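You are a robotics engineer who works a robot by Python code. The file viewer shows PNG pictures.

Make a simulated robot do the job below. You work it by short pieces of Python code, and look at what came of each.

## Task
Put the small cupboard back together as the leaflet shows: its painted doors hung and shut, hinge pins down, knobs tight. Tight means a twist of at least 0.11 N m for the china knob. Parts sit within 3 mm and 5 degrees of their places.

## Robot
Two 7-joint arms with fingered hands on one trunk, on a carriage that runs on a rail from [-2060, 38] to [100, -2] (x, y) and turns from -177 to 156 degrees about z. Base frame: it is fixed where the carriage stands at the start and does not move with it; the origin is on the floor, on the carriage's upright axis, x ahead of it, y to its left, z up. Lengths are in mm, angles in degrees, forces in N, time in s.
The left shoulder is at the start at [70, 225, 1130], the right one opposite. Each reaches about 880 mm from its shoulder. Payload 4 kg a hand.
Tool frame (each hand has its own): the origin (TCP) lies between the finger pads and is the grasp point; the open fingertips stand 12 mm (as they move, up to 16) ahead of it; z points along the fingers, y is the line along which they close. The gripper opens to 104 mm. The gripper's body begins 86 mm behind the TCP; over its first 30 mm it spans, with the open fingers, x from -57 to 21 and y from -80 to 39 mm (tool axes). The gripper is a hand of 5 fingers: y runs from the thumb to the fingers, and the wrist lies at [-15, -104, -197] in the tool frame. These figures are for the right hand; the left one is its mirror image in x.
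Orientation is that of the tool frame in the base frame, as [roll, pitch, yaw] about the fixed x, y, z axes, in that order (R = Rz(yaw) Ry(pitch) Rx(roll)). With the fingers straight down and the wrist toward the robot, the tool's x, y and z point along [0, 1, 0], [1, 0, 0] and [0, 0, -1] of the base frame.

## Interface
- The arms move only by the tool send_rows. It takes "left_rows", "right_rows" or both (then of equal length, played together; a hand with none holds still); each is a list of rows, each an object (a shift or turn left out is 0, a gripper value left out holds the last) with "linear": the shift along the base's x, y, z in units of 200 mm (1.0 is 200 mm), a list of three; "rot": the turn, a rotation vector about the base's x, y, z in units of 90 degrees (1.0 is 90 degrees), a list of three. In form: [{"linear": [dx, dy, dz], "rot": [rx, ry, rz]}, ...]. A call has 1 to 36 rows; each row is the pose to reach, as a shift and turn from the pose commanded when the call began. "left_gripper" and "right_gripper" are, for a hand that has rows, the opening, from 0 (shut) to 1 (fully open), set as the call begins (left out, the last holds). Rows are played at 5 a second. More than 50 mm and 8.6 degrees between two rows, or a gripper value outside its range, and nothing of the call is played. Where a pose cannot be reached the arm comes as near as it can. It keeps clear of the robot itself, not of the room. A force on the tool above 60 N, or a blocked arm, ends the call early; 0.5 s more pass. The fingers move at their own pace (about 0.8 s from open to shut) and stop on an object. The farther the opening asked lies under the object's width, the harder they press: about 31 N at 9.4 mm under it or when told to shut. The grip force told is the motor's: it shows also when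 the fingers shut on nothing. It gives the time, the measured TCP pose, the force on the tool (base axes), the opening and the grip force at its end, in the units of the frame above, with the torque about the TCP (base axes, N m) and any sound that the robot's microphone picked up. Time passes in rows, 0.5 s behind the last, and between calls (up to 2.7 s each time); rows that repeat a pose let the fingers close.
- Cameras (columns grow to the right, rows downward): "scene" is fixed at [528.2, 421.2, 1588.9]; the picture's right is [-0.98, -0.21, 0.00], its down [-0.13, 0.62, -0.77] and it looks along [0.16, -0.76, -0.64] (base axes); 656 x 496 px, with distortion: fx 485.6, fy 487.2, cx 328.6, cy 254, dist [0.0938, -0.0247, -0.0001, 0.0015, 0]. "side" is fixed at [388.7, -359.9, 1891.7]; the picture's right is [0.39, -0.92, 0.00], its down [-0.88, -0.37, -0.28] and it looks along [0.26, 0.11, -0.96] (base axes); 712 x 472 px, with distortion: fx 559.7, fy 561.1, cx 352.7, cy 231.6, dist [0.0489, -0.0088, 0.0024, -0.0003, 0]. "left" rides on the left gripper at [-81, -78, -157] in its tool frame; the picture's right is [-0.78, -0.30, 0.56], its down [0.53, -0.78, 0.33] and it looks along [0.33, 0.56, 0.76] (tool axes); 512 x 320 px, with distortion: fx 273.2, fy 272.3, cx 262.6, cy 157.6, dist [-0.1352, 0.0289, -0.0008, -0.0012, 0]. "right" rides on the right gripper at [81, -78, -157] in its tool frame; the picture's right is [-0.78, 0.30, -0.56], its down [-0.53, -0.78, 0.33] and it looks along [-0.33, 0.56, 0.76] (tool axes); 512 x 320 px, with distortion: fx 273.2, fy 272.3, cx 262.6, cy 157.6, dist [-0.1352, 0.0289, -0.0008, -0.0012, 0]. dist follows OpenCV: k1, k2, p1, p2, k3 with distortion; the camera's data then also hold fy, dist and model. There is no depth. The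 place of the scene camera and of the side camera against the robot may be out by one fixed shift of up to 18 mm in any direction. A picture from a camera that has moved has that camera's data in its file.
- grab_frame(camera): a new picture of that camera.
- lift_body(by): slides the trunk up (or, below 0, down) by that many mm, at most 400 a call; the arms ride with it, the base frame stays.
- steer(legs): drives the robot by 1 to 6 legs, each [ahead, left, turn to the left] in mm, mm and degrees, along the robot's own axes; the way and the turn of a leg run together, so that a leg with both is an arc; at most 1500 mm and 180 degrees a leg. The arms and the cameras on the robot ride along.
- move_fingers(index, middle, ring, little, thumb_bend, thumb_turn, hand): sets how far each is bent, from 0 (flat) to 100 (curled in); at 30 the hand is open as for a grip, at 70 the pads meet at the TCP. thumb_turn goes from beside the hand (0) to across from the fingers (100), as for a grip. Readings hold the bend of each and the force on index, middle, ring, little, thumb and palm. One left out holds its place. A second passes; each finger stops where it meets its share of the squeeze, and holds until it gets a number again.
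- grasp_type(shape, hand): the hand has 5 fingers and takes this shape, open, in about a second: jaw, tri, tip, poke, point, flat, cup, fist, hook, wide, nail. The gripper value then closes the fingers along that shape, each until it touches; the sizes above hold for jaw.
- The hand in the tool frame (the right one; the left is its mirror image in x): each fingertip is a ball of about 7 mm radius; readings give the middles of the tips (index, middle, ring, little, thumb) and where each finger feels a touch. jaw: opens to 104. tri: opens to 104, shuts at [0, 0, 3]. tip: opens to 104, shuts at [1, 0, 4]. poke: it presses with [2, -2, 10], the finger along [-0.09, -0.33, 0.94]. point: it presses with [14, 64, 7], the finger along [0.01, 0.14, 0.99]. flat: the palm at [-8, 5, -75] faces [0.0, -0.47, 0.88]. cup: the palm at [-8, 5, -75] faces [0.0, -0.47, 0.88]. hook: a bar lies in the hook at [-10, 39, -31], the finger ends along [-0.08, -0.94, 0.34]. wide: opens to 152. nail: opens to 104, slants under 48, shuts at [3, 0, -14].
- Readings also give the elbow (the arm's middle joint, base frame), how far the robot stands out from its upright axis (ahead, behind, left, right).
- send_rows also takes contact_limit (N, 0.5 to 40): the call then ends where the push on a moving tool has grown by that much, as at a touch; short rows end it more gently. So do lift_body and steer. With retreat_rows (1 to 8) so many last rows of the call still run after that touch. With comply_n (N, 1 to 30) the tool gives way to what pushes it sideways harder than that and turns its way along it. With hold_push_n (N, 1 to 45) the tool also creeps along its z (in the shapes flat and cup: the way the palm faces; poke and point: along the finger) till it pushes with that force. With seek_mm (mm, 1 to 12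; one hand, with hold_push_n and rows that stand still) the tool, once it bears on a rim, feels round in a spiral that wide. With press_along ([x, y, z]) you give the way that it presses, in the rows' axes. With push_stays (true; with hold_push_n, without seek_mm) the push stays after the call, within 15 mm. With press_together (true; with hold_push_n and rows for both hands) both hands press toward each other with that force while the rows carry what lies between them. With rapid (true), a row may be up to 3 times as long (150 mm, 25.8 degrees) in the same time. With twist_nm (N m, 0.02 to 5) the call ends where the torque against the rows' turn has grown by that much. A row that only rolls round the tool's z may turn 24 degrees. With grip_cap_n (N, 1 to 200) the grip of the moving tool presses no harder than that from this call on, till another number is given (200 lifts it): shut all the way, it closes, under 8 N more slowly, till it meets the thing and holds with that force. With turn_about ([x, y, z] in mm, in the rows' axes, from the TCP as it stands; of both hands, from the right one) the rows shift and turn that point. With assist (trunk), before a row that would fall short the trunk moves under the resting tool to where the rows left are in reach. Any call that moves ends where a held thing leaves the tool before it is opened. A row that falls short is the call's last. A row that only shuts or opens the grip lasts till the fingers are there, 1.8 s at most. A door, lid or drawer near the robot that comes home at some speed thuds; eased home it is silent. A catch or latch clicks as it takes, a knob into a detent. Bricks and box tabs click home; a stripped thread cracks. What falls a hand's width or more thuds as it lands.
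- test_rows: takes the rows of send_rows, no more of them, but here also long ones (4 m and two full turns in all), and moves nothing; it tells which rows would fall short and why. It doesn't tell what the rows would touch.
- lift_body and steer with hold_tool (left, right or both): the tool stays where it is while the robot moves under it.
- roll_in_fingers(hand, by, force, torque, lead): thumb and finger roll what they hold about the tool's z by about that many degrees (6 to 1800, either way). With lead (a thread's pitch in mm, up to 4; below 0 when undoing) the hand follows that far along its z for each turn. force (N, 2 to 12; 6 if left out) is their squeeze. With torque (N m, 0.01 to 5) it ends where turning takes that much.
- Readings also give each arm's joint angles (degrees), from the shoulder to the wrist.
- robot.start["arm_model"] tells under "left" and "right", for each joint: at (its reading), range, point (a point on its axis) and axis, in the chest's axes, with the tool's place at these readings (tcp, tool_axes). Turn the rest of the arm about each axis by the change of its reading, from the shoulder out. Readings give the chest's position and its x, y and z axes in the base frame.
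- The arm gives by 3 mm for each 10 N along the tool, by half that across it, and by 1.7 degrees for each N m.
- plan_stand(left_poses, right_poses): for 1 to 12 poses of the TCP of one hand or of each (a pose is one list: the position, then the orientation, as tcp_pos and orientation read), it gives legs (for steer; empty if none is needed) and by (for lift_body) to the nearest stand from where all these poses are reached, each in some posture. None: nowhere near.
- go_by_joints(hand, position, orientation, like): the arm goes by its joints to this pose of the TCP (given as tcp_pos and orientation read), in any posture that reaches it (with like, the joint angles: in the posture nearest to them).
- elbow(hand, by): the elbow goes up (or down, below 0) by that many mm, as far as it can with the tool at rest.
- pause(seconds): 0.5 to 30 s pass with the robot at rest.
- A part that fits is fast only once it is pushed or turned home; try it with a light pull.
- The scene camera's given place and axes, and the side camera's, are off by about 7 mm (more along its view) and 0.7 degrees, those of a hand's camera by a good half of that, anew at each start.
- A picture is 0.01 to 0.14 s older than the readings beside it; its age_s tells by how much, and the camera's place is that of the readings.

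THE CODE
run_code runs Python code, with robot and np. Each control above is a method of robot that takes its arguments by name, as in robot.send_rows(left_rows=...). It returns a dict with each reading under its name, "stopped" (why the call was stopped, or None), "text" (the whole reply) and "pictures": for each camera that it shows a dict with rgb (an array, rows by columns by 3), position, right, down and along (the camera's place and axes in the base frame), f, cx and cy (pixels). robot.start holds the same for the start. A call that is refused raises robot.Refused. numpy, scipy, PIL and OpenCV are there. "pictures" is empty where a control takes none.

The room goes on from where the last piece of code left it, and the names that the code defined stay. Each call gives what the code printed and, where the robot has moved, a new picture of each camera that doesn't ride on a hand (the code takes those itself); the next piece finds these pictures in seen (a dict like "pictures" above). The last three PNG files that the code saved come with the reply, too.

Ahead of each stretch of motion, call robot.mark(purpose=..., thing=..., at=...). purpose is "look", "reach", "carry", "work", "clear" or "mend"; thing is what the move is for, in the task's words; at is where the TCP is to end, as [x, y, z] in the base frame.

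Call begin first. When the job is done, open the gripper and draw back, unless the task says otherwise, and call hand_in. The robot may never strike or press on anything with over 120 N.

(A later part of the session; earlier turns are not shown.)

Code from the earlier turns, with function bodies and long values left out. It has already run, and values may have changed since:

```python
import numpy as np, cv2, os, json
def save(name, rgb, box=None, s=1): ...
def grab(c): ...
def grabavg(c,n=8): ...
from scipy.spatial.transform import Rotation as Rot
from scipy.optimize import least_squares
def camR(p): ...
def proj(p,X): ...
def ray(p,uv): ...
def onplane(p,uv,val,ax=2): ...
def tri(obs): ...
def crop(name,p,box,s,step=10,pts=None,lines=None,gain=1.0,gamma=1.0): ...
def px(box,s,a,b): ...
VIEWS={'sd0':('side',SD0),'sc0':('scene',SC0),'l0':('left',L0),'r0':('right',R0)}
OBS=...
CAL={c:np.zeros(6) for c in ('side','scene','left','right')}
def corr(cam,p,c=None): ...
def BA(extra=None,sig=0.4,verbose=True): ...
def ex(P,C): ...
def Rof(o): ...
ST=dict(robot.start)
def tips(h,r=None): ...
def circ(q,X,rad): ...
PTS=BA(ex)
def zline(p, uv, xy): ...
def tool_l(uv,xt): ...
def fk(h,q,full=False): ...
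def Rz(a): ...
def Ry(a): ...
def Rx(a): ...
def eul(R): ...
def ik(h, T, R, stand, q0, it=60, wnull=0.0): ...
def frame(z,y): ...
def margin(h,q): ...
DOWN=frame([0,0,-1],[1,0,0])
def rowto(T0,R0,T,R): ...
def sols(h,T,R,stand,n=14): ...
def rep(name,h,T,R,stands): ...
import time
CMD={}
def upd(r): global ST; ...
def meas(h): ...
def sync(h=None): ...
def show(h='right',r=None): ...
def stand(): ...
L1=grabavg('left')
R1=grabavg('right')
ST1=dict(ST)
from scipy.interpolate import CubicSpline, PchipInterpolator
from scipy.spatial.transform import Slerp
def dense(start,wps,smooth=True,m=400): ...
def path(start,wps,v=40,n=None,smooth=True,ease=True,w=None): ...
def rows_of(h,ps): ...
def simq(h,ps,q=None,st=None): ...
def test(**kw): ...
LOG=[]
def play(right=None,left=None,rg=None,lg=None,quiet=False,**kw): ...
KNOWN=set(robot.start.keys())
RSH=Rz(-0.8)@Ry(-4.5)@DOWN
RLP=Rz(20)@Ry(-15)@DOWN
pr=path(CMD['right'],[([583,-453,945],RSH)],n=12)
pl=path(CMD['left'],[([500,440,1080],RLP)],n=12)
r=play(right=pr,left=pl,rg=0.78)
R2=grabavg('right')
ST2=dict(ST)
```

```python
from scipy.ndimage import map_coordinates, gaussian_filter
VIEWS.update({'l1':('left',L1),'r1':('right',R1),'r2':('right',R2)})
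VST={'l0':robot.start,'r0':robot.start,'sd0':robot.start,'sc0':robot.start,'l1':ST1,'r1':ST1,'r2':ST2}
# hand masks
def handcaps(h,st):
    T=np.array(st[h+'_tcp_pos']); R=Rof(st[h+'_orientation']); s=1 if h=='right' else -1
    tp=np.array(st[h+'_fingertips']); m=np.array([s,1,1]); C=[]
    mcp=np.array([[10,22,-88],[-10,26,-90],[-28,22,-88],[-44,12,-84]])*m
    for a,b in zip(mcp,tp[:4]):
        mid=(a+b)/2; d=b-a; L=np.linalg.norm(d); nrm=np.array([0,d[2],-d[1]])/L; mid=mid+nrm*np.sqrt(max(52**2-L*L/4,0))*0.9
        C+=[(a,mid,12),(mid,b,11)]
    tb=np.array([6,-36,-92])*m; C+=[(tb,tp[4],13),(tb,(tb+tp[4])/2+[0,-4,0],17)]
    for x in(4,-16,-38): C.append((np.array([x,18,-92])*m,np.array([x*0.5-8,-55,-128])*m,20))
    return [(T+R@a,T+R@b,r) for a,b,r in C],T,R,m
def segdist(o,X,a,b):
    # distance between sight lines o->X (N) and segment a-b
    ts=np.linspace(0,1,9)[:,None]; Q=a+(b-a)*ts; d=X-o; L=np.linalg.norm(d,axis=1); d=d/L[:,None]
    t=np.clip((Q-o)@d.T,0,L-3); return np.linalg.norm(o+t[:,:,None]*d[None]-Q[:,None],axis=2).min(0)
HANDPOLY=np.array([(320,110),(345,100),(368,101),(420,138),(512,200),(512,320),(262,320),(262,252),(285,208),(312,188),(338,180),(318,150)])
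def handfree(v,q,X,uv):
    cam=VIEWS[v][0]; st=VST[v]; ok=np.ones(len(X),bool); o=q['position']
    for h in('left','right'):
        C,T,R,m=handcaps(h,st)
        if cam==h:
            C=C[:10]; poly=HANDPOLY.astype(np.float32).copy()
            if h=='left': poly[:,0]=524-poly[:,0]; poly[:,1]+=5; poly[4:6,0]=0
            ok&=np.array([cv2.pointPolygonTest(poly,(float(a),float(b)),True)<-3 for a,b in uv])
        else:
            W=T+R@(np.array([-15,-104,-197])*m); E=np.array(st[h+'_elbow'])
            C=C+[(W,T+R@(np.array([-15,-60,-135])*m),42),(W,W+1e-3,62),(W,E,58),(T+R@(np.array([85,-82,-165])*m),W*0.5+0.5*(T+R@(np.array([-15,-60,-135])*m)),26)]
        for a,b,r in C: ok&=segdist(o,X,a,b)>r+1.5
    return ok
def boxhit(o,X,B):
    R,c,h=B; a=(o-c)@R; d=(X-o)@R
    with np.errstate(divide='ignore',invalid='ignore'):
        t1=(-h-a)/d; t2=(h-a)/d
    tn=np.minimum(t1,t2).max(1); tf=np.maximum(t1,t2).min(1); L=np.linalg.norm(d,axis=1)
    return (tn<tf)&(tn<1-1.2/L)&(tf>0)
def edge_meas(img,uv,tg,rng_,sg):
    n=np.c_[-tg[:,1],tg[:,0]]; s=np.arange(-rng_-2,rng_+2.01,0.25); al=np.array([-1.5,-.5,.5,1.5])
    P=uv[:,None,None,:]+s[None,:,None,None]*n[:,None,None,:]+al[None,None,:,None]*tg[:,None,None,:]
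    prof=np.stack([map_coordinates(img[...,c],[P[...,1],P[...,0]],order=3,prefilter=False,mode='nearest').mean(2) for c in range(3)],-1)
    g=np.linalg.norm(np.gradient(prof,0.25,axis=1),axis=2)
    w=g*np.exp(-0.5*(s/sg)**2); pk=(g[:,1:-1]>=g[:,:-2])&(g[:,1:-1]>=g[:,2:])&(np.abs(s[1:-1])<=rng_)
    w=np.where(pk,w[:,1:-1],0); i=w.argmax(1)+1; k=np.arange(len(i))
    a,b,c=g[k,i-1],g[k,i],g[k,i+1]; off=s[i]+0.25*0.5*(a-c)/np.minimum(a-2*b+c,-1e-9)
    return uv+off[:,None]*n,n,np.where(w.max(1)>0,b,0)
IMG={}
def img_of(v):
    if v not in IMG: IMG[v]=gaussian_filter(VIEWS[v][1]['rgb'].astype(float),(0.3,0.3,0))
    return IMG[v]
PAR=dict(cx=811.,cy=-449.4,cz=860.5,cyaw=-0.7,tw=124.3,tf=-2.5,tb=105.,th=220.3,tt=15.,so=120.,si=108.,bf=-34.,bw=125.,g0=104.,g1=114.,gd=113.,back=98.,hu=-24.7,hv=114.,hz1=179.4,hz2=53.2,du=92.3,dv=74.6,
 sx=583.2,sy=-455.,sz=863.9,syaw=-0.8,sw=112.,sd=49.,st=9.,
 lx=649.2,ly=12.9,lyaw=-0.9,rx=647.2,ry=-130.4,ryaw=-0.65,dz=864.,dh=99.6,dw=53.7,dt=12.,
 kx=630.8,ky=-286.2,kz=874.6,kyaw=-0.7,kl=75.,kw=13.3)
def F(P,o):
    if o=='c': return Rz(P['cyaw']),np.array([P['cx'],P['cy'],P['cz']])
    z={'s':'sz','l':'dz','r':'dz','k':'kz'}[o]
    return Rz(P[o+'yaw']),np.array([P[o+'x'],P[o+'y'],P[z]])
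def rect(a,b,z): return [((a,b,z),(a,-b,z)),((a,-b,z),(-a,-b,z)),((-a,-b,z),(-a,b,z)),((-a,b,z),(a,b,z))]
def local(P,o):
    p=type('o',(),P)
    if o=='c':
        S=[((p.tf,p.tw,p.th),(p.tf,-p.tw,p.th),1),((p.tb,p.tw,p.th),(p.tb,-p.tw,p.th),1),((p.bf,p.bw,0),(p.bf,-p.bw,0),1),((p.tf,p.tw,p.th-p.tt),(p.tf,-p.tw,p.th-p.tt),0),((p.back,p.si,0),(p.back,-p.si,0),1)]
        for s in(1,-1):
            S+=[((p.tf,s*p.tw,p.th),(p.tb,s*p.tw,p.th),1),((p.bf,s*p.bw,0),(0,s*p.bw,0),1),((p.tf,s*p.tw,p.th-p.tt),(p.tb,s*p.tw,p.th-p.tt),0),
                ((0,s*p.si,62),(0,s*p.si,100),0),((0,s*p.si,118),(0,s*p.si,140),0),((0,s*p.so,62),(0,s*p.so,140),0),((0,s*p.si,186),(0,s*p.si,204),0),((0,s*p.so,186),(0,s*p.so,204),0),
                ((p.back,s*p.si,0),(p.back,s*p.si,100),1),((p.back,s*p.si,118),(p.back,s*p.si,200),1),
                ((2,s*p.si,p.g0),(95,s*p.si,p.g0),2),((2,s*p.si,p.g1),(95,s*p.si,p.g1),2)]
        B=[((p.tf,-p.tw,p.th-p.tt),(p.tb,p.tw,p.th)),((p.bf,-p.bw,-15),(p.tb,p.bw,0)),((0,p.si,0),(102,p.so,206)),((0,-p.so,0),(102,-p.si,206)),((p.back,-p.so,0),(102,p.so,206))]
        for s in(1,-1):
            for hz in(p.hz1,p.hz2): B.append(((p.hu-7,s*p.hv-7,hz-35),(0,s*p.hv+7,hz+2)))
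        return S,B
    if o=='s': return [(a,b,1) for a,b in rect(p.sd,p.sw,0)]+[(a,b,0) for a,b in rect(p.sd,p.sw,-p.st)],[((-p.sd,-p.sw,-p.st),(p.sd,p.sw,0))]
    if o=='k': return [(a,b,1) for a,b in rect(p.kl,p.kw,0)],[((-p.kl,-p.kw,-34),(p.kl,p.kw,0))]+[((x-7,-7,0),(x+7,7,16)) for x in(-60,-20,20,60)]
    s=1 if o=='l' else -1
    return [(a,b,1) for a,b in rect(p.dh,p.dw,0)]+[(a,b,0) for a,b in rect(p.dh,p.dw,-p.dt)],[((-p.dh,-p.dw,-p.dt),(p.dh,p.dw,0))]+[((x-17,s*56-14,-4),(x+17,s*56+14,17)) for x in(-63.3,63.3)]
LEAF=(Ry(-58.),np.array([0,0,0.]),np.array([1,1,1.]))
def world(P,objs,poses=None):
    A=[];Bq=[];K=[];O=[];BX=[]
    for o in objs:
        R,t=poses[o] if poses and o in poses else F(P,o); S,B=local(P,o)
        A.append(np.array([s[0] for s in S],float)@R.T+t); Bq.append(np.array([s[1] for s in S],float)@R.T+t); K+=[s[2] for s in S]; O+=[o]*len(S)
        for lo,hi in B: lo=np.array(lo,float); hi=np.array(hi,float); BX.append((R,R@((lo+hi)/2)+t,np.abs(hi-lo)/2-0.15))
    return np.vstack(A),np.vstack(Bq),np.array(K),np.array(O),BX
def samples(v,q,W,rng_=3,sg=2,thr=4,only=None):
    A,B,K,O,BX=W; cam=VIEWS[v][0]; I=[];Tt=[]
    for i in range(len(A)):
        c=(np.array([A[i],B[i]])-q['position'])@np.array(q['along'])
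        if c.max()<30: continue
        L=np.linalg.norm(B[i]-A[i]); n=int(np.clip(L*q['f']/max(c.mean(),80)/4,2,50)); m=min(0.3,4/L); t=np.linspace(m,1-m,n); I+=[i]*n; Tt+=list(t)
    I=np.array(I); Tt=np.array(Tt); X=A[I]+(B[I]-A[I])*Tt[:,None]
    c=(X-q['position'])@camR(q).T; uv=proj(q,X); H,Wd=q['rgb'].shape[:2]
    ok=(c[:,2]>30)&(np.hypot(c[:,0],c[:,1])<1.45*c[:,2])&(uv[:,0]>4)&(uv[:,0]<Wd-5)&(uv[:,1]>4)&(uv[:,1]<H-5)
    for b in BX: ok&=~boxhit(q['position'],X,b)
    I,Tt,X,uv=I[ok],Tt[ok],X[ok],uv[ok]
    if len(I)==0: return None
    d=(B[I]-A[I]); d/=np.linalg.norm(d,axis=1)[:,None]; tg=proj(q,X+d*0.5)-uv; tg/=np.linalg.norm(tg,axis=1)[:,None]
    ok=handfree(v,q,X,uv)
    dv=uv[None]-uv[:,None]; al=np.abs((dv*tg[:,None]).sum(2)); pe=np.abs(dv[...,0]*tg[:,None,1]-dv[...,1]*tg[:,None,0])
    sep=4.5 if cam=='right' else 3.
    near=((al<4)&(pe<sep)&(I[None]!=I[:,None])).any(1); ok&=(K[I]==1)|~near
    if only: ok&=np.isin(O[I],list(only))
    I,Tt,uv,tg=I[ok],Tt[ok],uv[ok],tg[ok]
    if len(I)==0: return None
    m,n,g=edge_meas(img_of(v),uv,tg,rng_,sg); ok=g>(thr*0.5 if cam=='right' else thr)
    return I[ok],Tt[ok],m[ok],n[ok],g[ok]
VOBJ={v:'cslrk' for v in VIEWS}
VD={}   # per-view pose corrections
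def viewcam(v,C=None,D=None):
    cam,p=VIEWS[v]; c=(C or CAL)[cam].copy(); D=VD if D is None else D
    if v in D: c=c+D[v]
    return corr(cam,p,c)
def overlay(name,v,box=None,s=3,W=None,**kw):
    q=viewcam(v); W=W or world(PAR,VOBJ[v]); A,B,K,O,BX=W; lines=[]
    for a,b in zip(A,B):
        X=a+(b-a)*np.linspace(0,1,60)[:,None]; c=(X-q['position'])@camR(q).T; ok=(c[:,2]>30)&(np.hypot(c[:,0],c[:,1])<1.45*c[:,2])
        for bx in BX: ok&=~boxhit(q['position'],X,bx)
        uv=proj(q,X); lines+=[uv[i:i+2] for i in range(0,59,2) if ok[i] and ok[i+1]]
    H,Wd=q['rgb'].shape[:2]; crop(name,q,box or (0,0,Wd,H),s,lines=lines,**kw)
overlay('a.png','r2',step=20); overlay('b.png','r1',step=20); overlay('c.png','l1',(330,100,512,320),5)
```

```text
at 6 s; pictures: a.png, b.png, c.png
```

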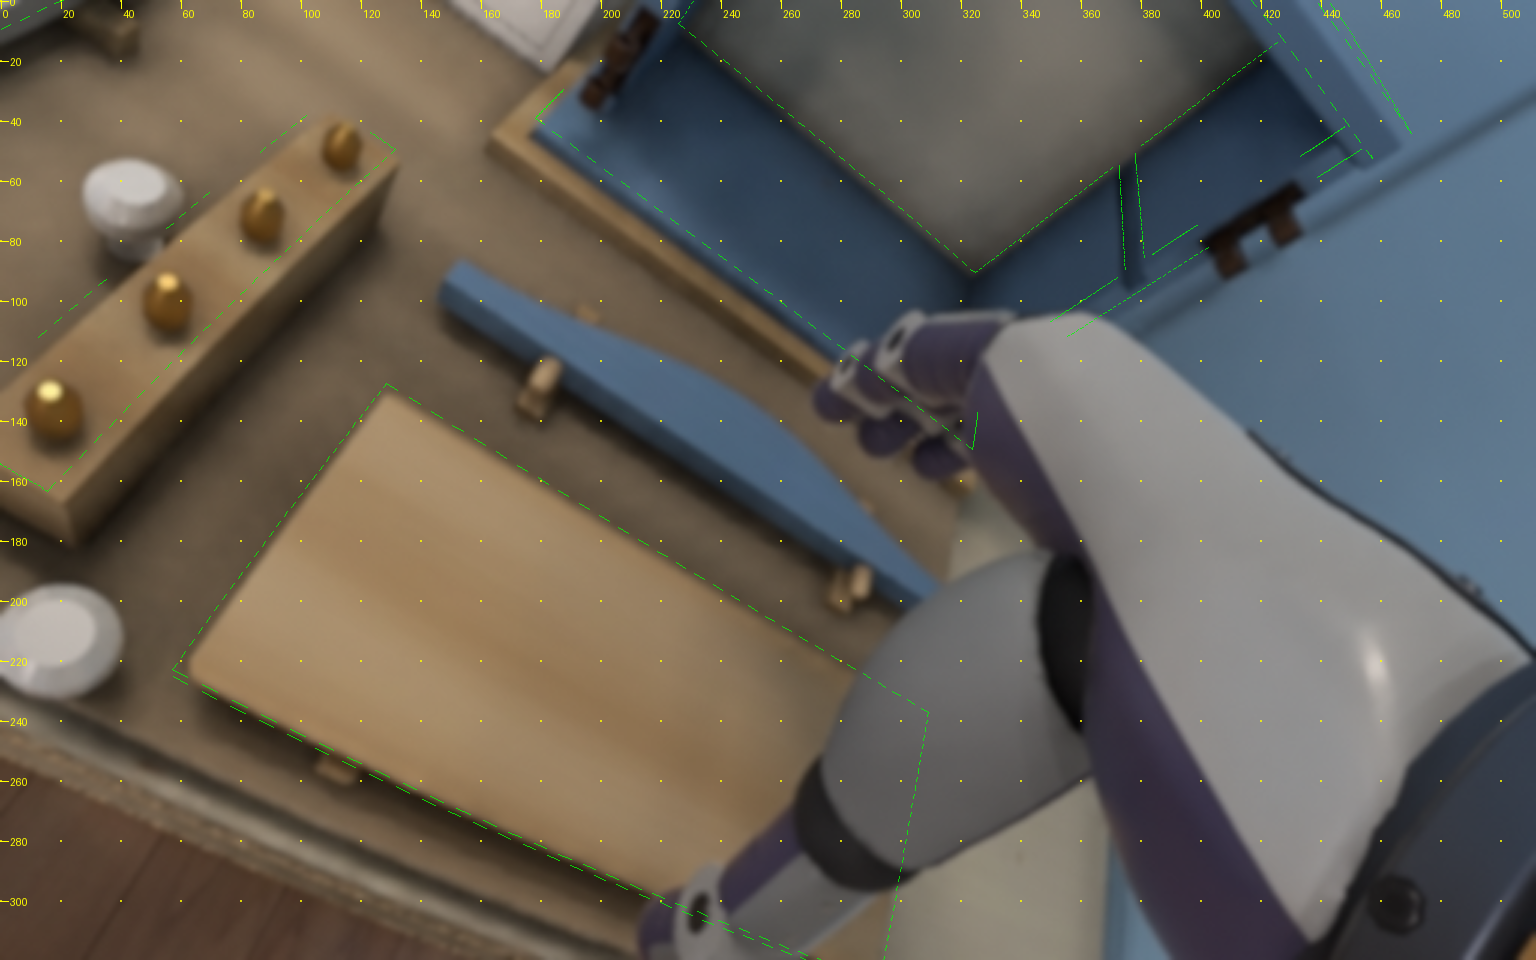

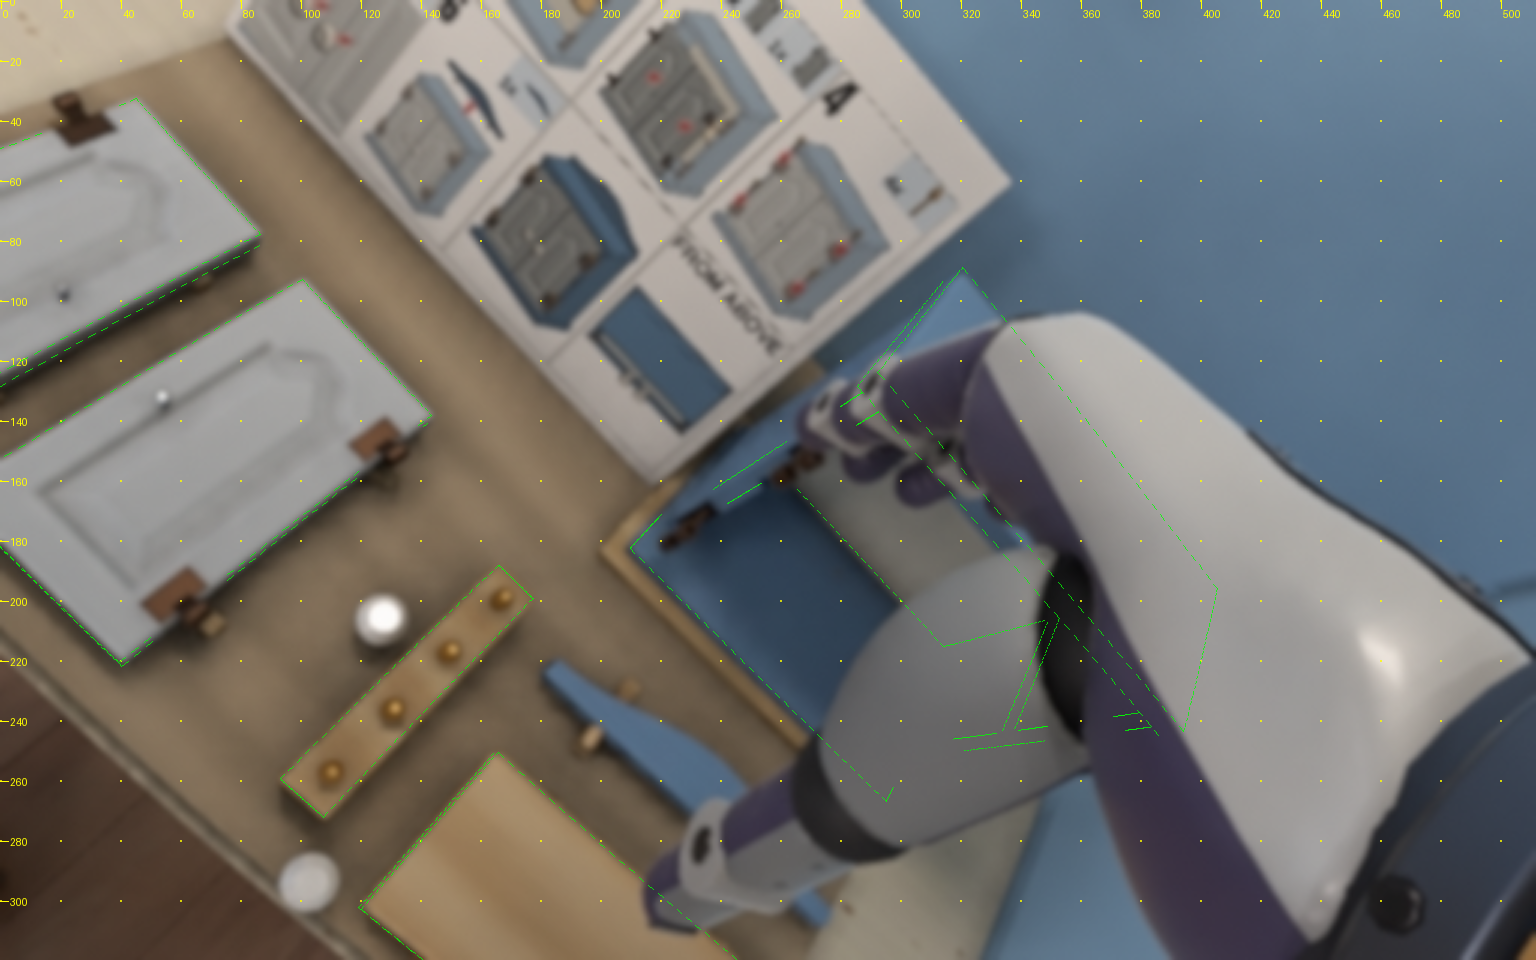

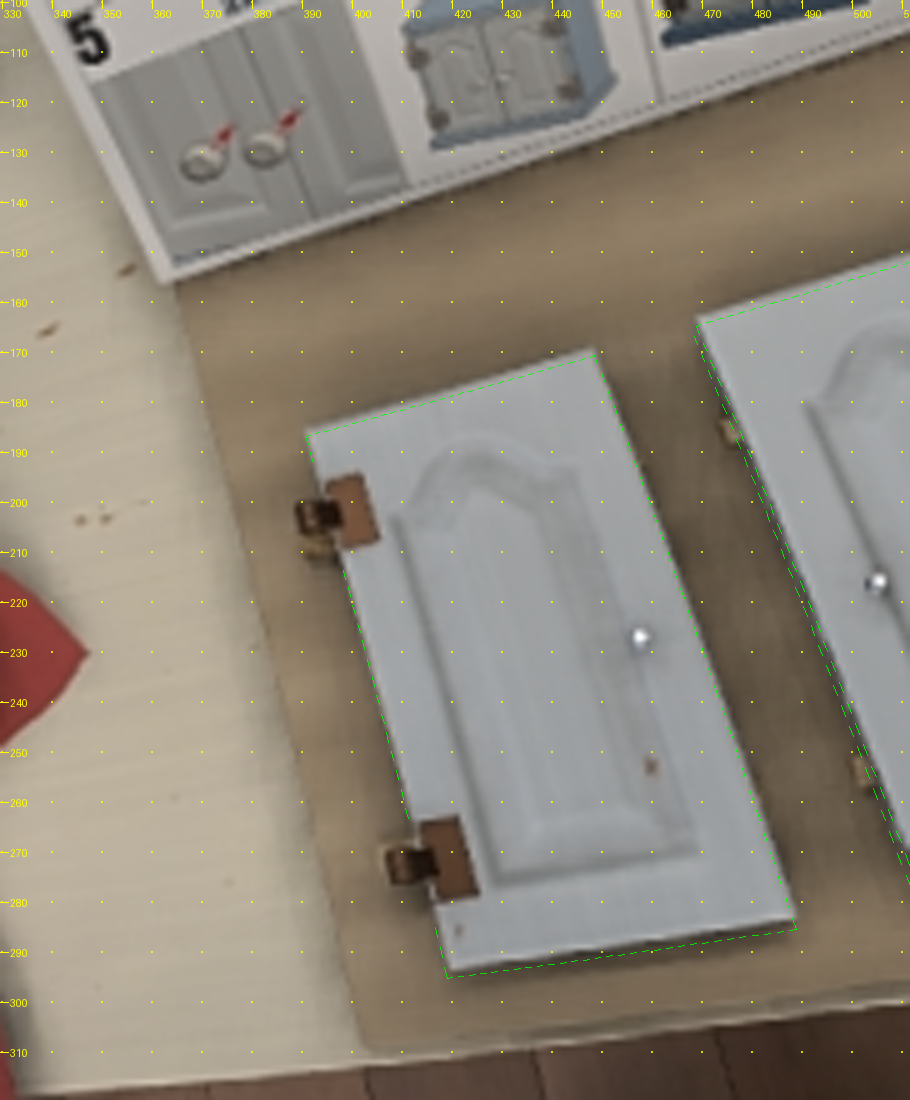

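```python
for n,uv in dict(P1=(113.3,48.7),P2=(87,71.7),P3=(55.7,101),P4=(17.7,137.3),K1=(43.7,66),K2=(18.7,213.3),SH_fl=(129,130.7),SH_nl=(62.7,221),BK_nr=(21.7,168.7),BK_fr=(133,54),B_fl=(176.7,43),F_fl=(162.3,44.3),LF_br=(181.3,23.7),T_fr=(467,48.3),CR_lt=(153.3,86),CR_lb=(146,94.3)).items(): OBS[n]['r2']=uv
for n,uv in dict(DL_to=(45.3,32.3),DL_ti=(87,77.3),DR_ti=(101,92.7),DR_to=(144.3,138),DR_bo=(40.7,220.3),P1=(167.3,199),P2=(149.7,217),P3=(130.7,236.3),P4=(110,257.3),K1=(126.7,206),K2=(102.7,293.7),SH_fl=(165.3,250.3),SH_nl=(120.3,302.3),T_bl=(320.3,91),LF_br=(217.7,161.3)).items(): OBS[n]['r1']=uv
for n,uv in dict(DL_to=(390.6,185.4),DL_ti=(448.4,169),DL_bi=(488.6,283),DL_bo=(419,293.6),DL_spot=(459.8,252.8),DR_ti=(468.4,162.8)).items(): OBS[n]['l1']=uv
TIPOBS=[('r0','right',0,(273,141.5),1.2),('r0','right',1,(288.3,152.7),1.2),('r0','right',2,(305.7,161),1.2),('r2','right',0,(277.7,132.7),1.2),('r2','right',1,(293.3,144.7),1.2),('r2','right',2,(311.3,151.7),1.2),
 ('l0','left',0,(249.3,149.5),1.2),('l0','left',1,(233.5,160),1.2),('l0','left',2,(215,167.5),1.2),('sc0','left',4,(443.5,246.5),0.8),('sc0','left',3,(332.5,246),0.8)]
VSIG={'r1':(2,0.25),'l1':(2,0.25)}
def BA2(edges=None,free=(),extra=ex,verbose=True,psig=0.5,usepts=True):
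    names=list(OBS) ; cams=list(CAL); hv=[v for v in VIEWS if VIEWS[v][0] in('left','right')]; free=list(free)
    X0=np.array([PTS[n] if n in PTS else tri([(viewcam(v),uv) for v,uv in OBS[n].items()])[0] for n in names])
    byv={v:[(i,OBS[n][v]) for i,n in enumerate(names) if v in OBS[n]] for v in VIEWS}
    n1=24+6*len(hv); n2=n1+len(free); P0=np.array([PAR[k] for k in free])
    def un(x):
        return {c:x[6*i:6*i+6] for i,c in enumerate(cams)},{v:x[24+6*i:30+6*i] for i,v in enumerate(hv)},{**PAR,**dict(zip(free,x[n1:n2]))},x[n2:].reshape(-1,3)
    def f(x):
        C,D,P,X=un(x); r=[]; Q={v:viewcam(v,C,D) for v in VIEWS}
        for v,l in byv.items():
            if l: r.append(((proj(Q[v],X[[i for i,_ in l]])-np.array([u for _,u in l]))/psig).ravel())
        for v,h,i,uv,s in TIPOBS: r.append((proj(Q[v],tips(h,VST[v])[i])[0]-uv)/s)
        for c in cams: r.append(C[c]/(np.array([10,10,12,.5,.5,.5]) if c in('side','scene') else np.array([2.3,2.3,3,.25,.25,.25])))
        for v in hv: a,b=VSIG.get(v,(0.5,0.07)); r.append(D[v]/np.array([a,a,a,b,b,b]))
        if extra: r.append(np.ravel(extra(dict(zip(names,X)),C)))
        if free: r.append((x[n1:n2]-P0)/5)
        if edges:
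            Wc={}
            for v,(I,Tt,m,n,g,w) in edges.items():
                if VOBJ[v] not in Wc: Wc[VOBJ[v]]=world(P,VOBJ[v])
                A,B=Wc[VOBJ[v]][:2]; r.append(((proj(Q[v],A[I]+(B[I]-A[I])*Tt[:,None])-m)*n).sum(1)*w)
        return np.concatenate(r)
    x0=np.r_[np.concatenate([CAL[c] for c in cams]),np.concatenate([VD.get(v,np.zeros(6)) for v in hv]),P0,X0.ravel()]
    s=least_squares(f,x0,loss='soft_l1',f_scale=1.5,max_nfev=15,x_scale='jac')
    C,D,P,X=un(s.x); CAL.update(C); VD.update(D); PAR.update(P); PTS.update(dict(zip(names,X)))
    if verbose:
        sig=np.sqrt(np.diag(np.linalg.pinv(s.jac.T@s.jac)))
        for i,c in enumerate(cams): print(c,CAL[c].round(2),'+-',sig[6*i:6*i+6].round(2))
        for v in hv: print(v,VD[v].round(2))
        print({k:(round(float(PAR[k]),2),round(float(sg),2)) for k,sg in zip(free,sig[n1:n2])})
        print('tips',[tuple(map(float,(proj(viewcam(v),tips(h,VST[v])[i])[0]-uv).round(1))) for v,h,i,uv,_ in TIPOBS])
def showpts(names=None):
    for n in names or OBS: print(n,PTS[n].round(1),{v:tuple(map(float,(proj(viewcam(v),PTS[n])[0]-uv).round(1))) for v,uv in OBS[n].items() if np.abs(proj(viewcam(v),PTS[n])[0]-uv).max()>0.8})
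t0=time.time(); BA2(); showpts(); print(time.time()-t0)
```

```text
side [ 10.15   0.36 -14.45   0.23  -0.02   0.11] +- [3.97 3.48 2.03 0.19 0.2  0.15]
scene [  2.15 -10.71  -2.84   0.51   0.95   0.14] +- [1.68 1.76 2.41 0.12 0.15 0.15]
left [ 0.2  -4.68 -2.2  -0.35 -0.31 -0.4 ] +- [1.09 1.13 1.63 0.18 0.18 0.14]
right [ 0.09 -0.26  2.29  0.35 -0.29 -0.07] +- [0.79 0.73 1.61 0.14 0.15 0.13]
l0 [ 0.02 -0.17 -0.05 -0.02 -0.02 -0.01]
r0 [-0.26  0.21  0.38  0.03  0.01  0.  ]
l1 [-0.18  0.62 -0.11  0.05 -0.01 -0.11]
r1 [-0.45 -0.65  0.77 -0.06 -0.03  0.13]
r2 [ 0.3  -0.18 -0.34  0.   -0.02 -0.02]
{}
tips [(-0.5, -0.3), (-0.6, -0.6), (-0.5, 0.5), (1.3, -0.4), (-0.3, 0.5), (-0.1, 0.7), (-0.6, -1.0), (-0.2, -0.1), (0.8, 0.5), (-0.6, 0.4), (0.4, -4.1)]
DL_to [756.2  64.  858.6] {}
DL_ti [754.1 -44.7 858.5] {}
DL_bi [552.8 -40.9 858.5] {'sd0': (-0.4, -0.9)}
DL_bo [554.6  68.  858.6] {}
DL_spot [607.5 -13.9 856.9] {}
DR_ti [753.3 -80.7 858.6] {}
DR_to [ 751.9 -189.1  858.6] {}
DR_bo [ 550.2 -186.3  858.5] {}
DR_bi [552.1 -77.7 858.5] {}
P1 [ 694.9 -291.9  875.1] {}
P2 [ 654.7 -291.4  875.2] {}
P3 [ 614.5 -290.9  875.1] {}
P4 [ 574.2 -290.1  875.1] {'r0': (-0.3, 1.0)}
K1 [ 647.9 -254.6  856.2] {}
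K2 [ 532.3 -318.9  856.2] {}
SH_fl [ 636.6 -348.4  857.7] {}
SH_nl [ 539.4 -347.3  857.8] {'sc0': (-0.9, 0.0), 'r2': (-0.3, 2.0), 'r1': (1.1, -0.5)}
SH_fr [ 633.  -575.4  857.7] {}
SH_nr [ 533.8 -573.9  857.7] {}
T_fl [ 814.8 -331.4 1077.5] {}
T_bl [ 923.4 -333.9 1077.3] {}
T_br [ 919.7 -583.7 1077.3] {}
T_fr [ 811.8 -583.4 1077.5] {'r0': (-0.1, 1.5)}
H_l [ 910.4 -384.  1077.5] {}
H_r [ 908.  -534.5 1077.5] {}
B_fl [ 783.  -328.9  852.6] {}
F_fl [ 771.7 -316.6  846.9] {}
CR_lb [ 685.9 -340.3  854.9] {'r0': (0.2, -1.1)}
CR_lt [ 699.2 -340.5  856.3] {}
BK_nl [ 558.5 -276.2  870.1] {}
BK_nr [ 558.1 -303.9  867.7] {'r0': (0.8, 1.6)}
BK_fl [ 710.5 -278.7  868.2] {}
BK_fr [ 710.6 -306.3  867.6] {}
LF_br [ 836.6 -314.5  840.7] {}
hUL [ 793.2 -341.8 1035.8] {}
hLL [ 793.  -341.8  907.9] {}
hUR [ 788.7 -572.2 1035.8] {}
hLR [ 788.7 -572.1  907.9] {}
scrL [649.  -23.1 869.2] {}
scrR [647.5 -97.8 869.3] {}
bspot [ 889.5 -458.2  855. ] {}
tspot [ 540.8 -690.4  820.1] {}
mat_nr [ 519.  -596.5  832.1] {}
12.124469757080078
at 6 s; pictures: none, as the robot has not moved
```

```python
TIPOBS[-1]=('sc0','left',2,(332.5,246),0.8)
PAR.update(cx=815.8,cy=-457.3,cz=854.5,cyaw=-1.0,tw=125.5,tb=106,th=223,so=121.5,si=109.5,bw=126,gd=114,hv=115.2,hz1=181.3,hz2=53.4,back=99,g0=105,g1=115,
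 sx=585.7,sy=-461.2,sz=857.8,syaw=-1.1,sw=113.4,sd=49.1,lx=654.4,ly=11.6,lyaw=-1.1,rx=651.9,ry=-133.5,ryaw=-0.85,dz=858.6,dh=100.8,dw=54.3,kx=634.5,ky=-291.2,kz=868.3,kl=76,kw=13.8,kyaw=-0.9)
def get_edges(rng_=2.5,sg=2,views=None):
    E={}
    for v in views or VIEWS:
        W=world(PAR,VOBJ[v]); s=samples(v,viewcam(v),W,rng_,sg)
        if s is None: continue
        I=s[0]; cnt=np.bincount(I)[I]; w=1/(0.3*np.sqrt(np.maximum(cnt/3,1)))
        E[v]=(*s,w)
    return E
FREE=[k for k in PAR if k not in('gd','hu','hv','hz1','hz2','du','dv')]
t0=time.time()
for it in range(3):
    E=get_edges(3 if it==0 else 2,2); BA2(E,FREE,verbose=it==2,psig=0.7)
print(time.time()-t0)
def edge_report(E):
    for v,(I,Tt,m,n,g,w) in E.items():
        A,B,K,O,_=world(PAR,VOBJ[v]); r=((proj(viewcam(v),A[I]+(B[I]-A[I])*Tt[:,None])-m)*n).sum(1)
        print(v,len(I),'med',np.median(np.abs(r)).round(2),[(f'{O[i]}{i}',int((I==i).sum()),float(np.median(r[I==i]).round(1))) for i in np.unique(I) if abs(np.median(r[I==i]))>0.35])
edge_report(E)
overlay('a.png','r2',step=20); overlay('b.png','sc0',(210,125,430,335),6,gamma=0.8); overlay('c.png','sd0',(335,70,615,375),4,gamma=0.8)
```

```text
side [  8.41  -1.58 -12.63   0.32  -0.13   0.09] +- [2.2  2.26 1.5  0.13 0.11 0.11]
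scene [ 1.56 -9.19 -1.42  0.41  0.9   0.09] +- [1.34 1.03 1.68 0.06 0.1  0.11]
left [-0.25 -3.51 -1.5  -0.55 -0.43 -0.43] +- [0.99 1.05 1.25 0.16 0.15 0.11]
right [-0.1   0.45  2.99  0.18 -0.31  0.03] +- [0.66 0.61 1.12 0.11 0.1  0.1 ]
l0 [-0.01 -0.15 -0.02 -0.03 -0.02 -0.02]
r0 [-0.05  0.21  0.37  0.04  0.01  0.  ]
l1 [-0.04  0.52 -0.27  0.06  0.01 -0.06]
r1 [ 0.5  -1.3   0.24  0.17  0.   -0.01]
r2 [ 0.01 -0.11 -0.3  -0.04 -0.03 -0.  ]
{'cx': (811.11, 1.17), 'cy': (-457.12, 0.67), 'cz': (851.77, 1.18), 'cyaw': (-0.97, 0.14), 'tw': (125.77, 0.3), 'tf': (1.73, 0.5), 'tb': (110.61, 0.54), 'th': (225.16, 0.73), 'tt': (15.44, 0.2), 'so': (121.3, 0.29), 'si': (107.63, 0.27), 'bf': (-28.57, 0.55), 'bw': (128.95, 0.36), 'g0': (109.34, 0.69), 'g1': (120.44, 0.69), 'back': (103.32, 5.0), 'sx': (585.37, 0.93), 'sy': (-460.85, 0.69), 'sz': (857.94, 1.13), 'syaw': (-1.02, 0.14), 'sw': (113.61, 0.27), 'sd': (49.56, 0.15), 'st': (8.27, 5.0), 'lx': (654.74, 0.88), 'ly': (11.01, 0.78), 'lyaw': (-1.01, 0.15), 'rx': (652.15, 0.82), 'ry': (-133.53, 0.63), 'ryaw': (-0.97, 0.15), 'dz': (858.67, 1.05), 'dh': (100.54, 0.21), 'dw': (54.31, 0.12), 'dt': (11.95, 0.32), 'kx': (633.97, 0.82), 'ky': (-291.35, 0.57), 'kz': (869.03, 1.03), 'kyaw': (-0.92, 0.15), 'kl': (75.98, 0.18), 'kw': (14.08, 0.08)}
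tips [(-0.5, -0.4), (-0.6, -0.7), (-0.5, 0.4), (1.8, -0.4), (0.2, 0.6), (0.4, 0.9), (-0.7, -1.5), (-0.3, -0.5), (0.6, 0.2), (-0.2, -0.2), (0.5, 0.9)]
47.67757201194763
sd0 440 med 0.12 [('c3', 33, -1.1), ('c10', 1, -0.4), ('c12', 1, 0.8), ('c18', 1, 0.6), ('c23', 1, -1.5)]
sc0 441 med 0.12 [('c6', 3, 1.6), ('c7', 12, -0.6), ('c18', 1, -0.9), ('c22', 1, 0.4), ('s31', 24, -0.4)]
l0 216 med 0.08 [('c6', 3, 0.5)]
r0 345 med 0.14 [('c10', 8, 0.6), ('c16', 1, -0.7), ('c23', 1, -1.8), ('s31', 32, 0.5)]
l1 120 med 0.08 []
r1 268 med 0.15 [('c5', 4, 0.5), ('c6', 3, 0.4), ('c10', 11, -0.5), ('k55', 5, 0.6)]
r2 324 med 0.14 [('c0', 13, 0.4), ('c2', 30, 0.6), ('c6', 5, -0.5), ('c17', 12, 1.0)]
at 6 s; pictures: a.png, b.png, c.png
```

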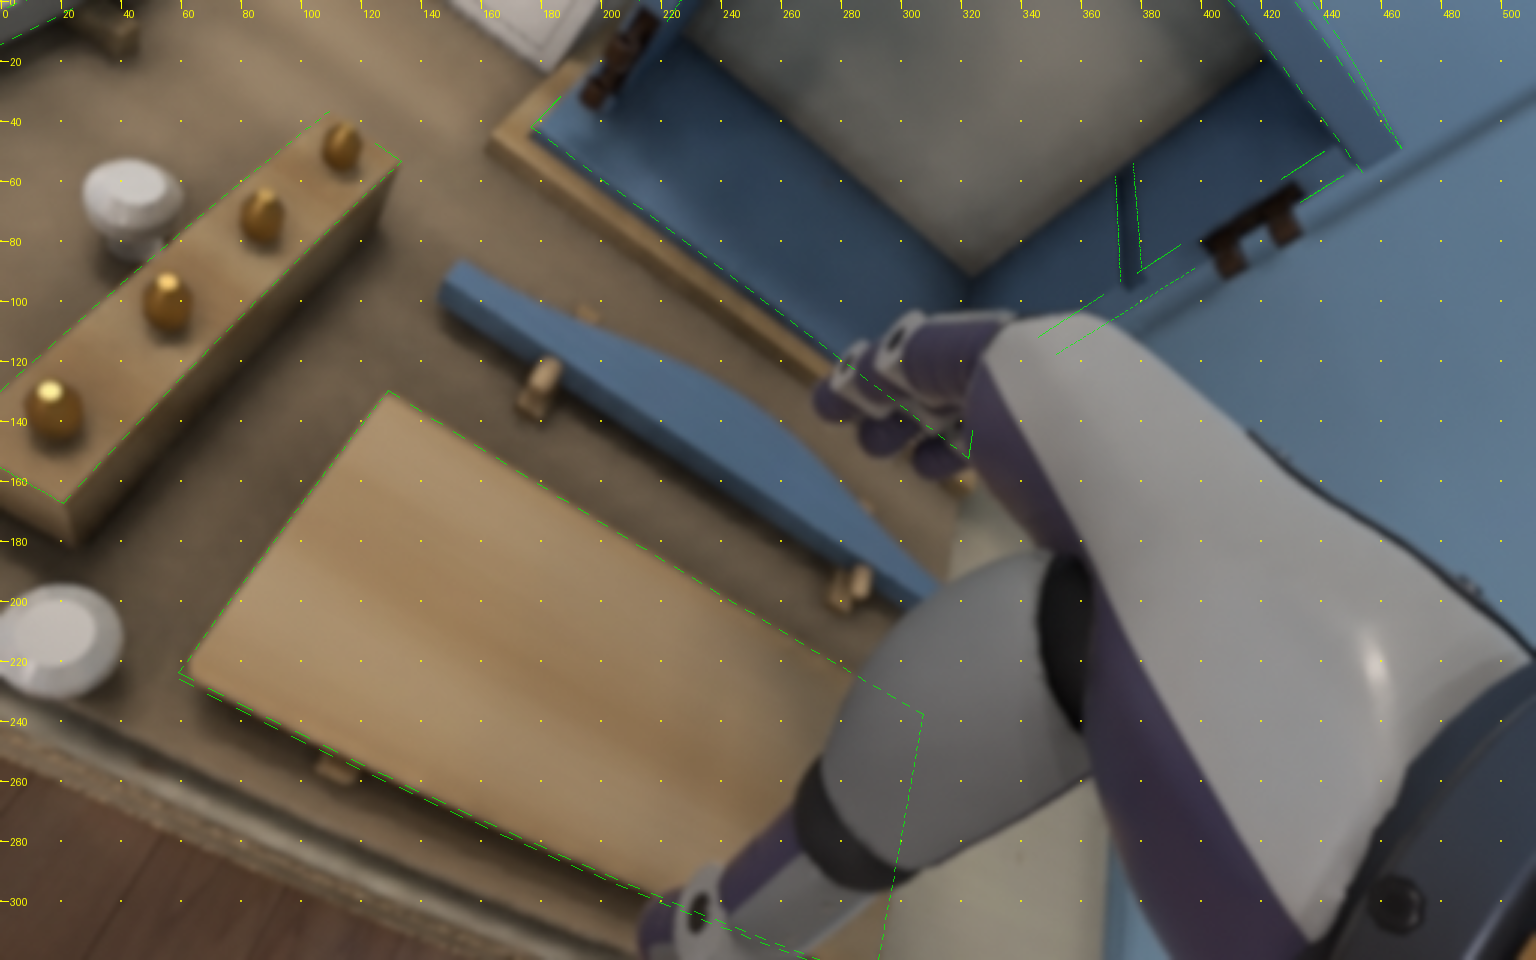

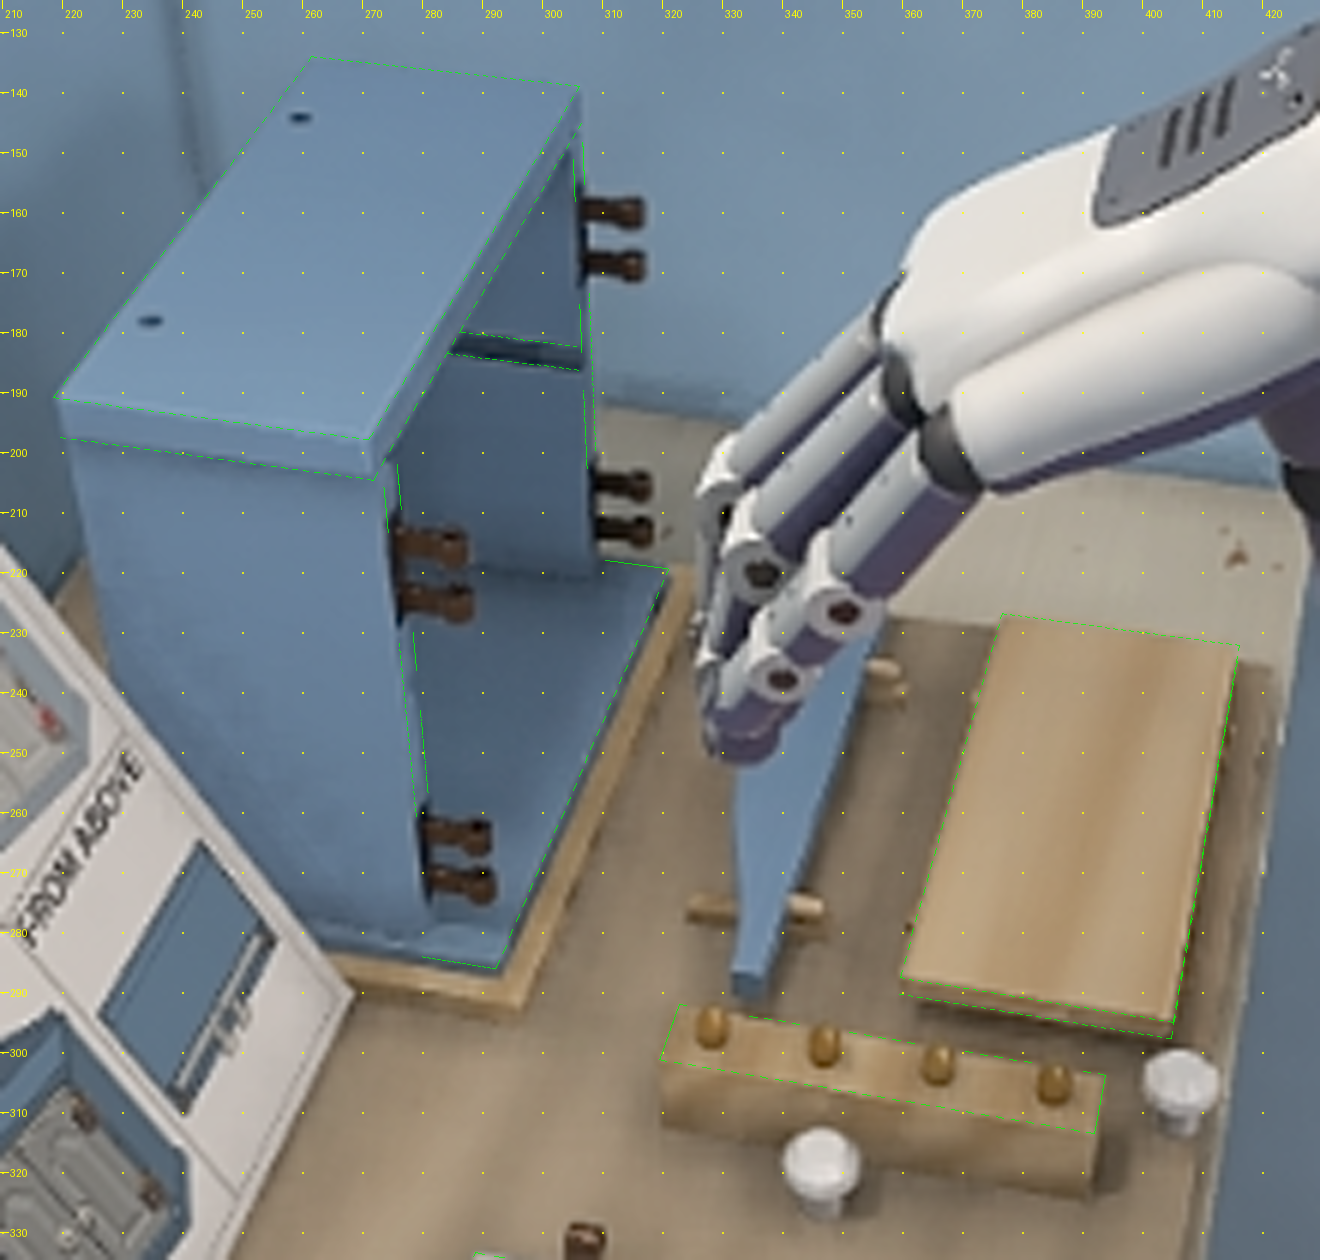

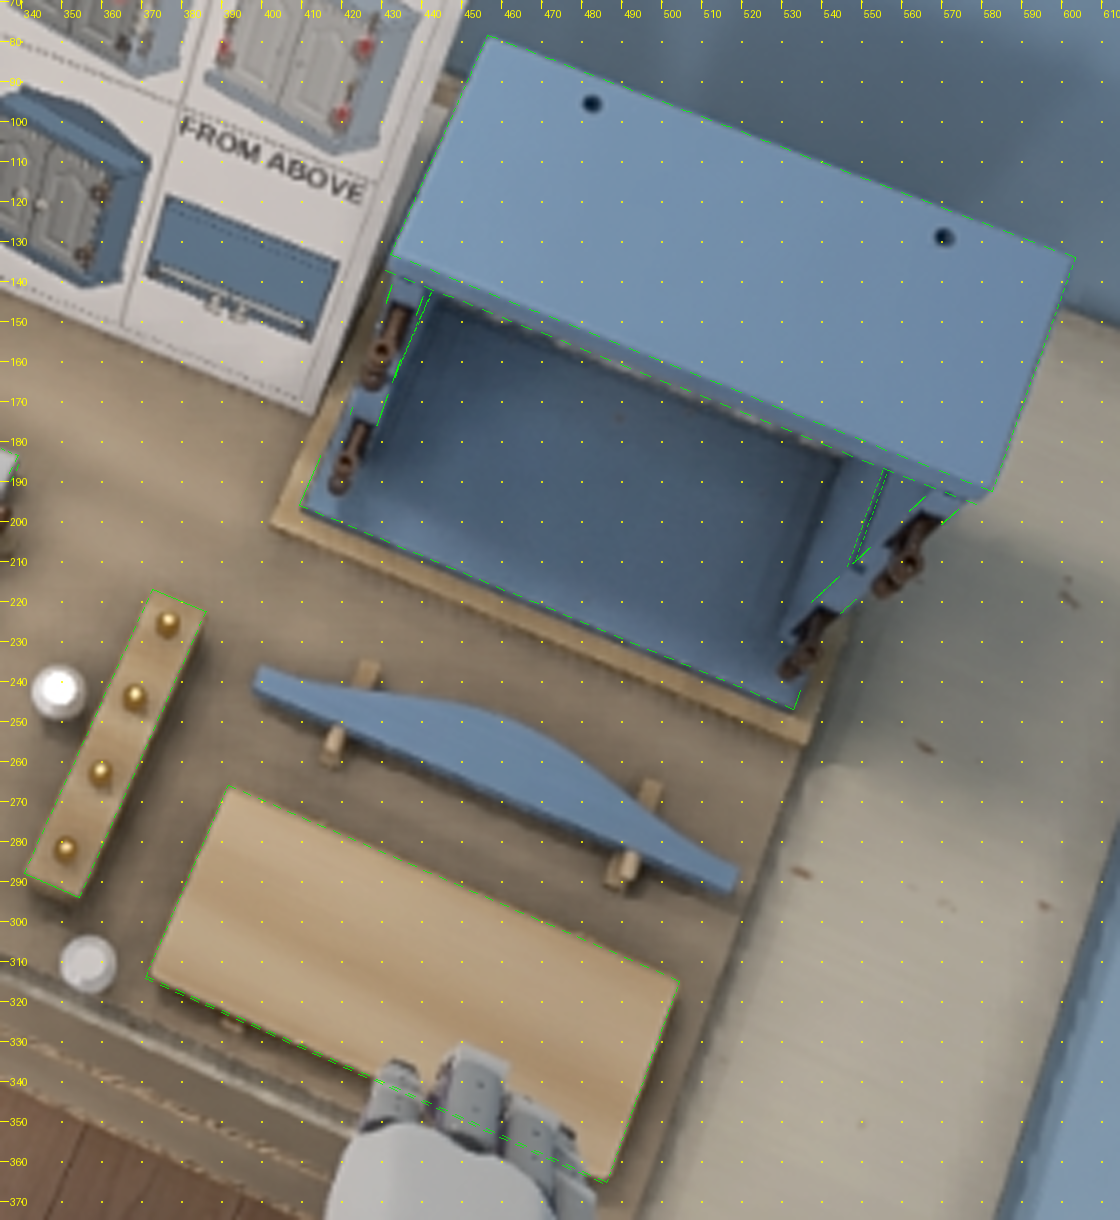

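```python
sync()
RSH=Rz(-1.0)@Ry(-4.5)@DOWN
robot.mark(purpose='reach',thing='shelf',at=[585,-459,852])
p=path(CMD['right'],[([585.4,-459,875],RSH),([585.4,-459,852.3],RSH)],v=25)
r=play(right=p)
R3=grabavg('right'); ST3=dict(ST); VIEWS['r3']=('right',R3); VST['r3']=ST3; VOBJ['r3']='cslrk'
overlay('a.png','r3',step=20)
```

```text
right t 7.3 stopped: None | tcp [ 583.8 -458.1  852.8] err [-1.6  0.9  0.5] [-0.2 -0.1  0.1] | F [0.4, -0.1, -0.1] M [-0.02, -0.01, 0.03] | w 118.6 0.0 [0.1, 0.0, 0.1, 0.0, 0.1, 0.0] 
    q [-18.7, 33.2, 53.6, 118.8, 49.2, -84.2, -6.6] elbow [200.6, -412.6, 866.4] chest z 1131.7
   * right joints allow a turn about the tool's z of : [260.0, -190.0]
at 7 s; pictures: scene, side, a.png
```

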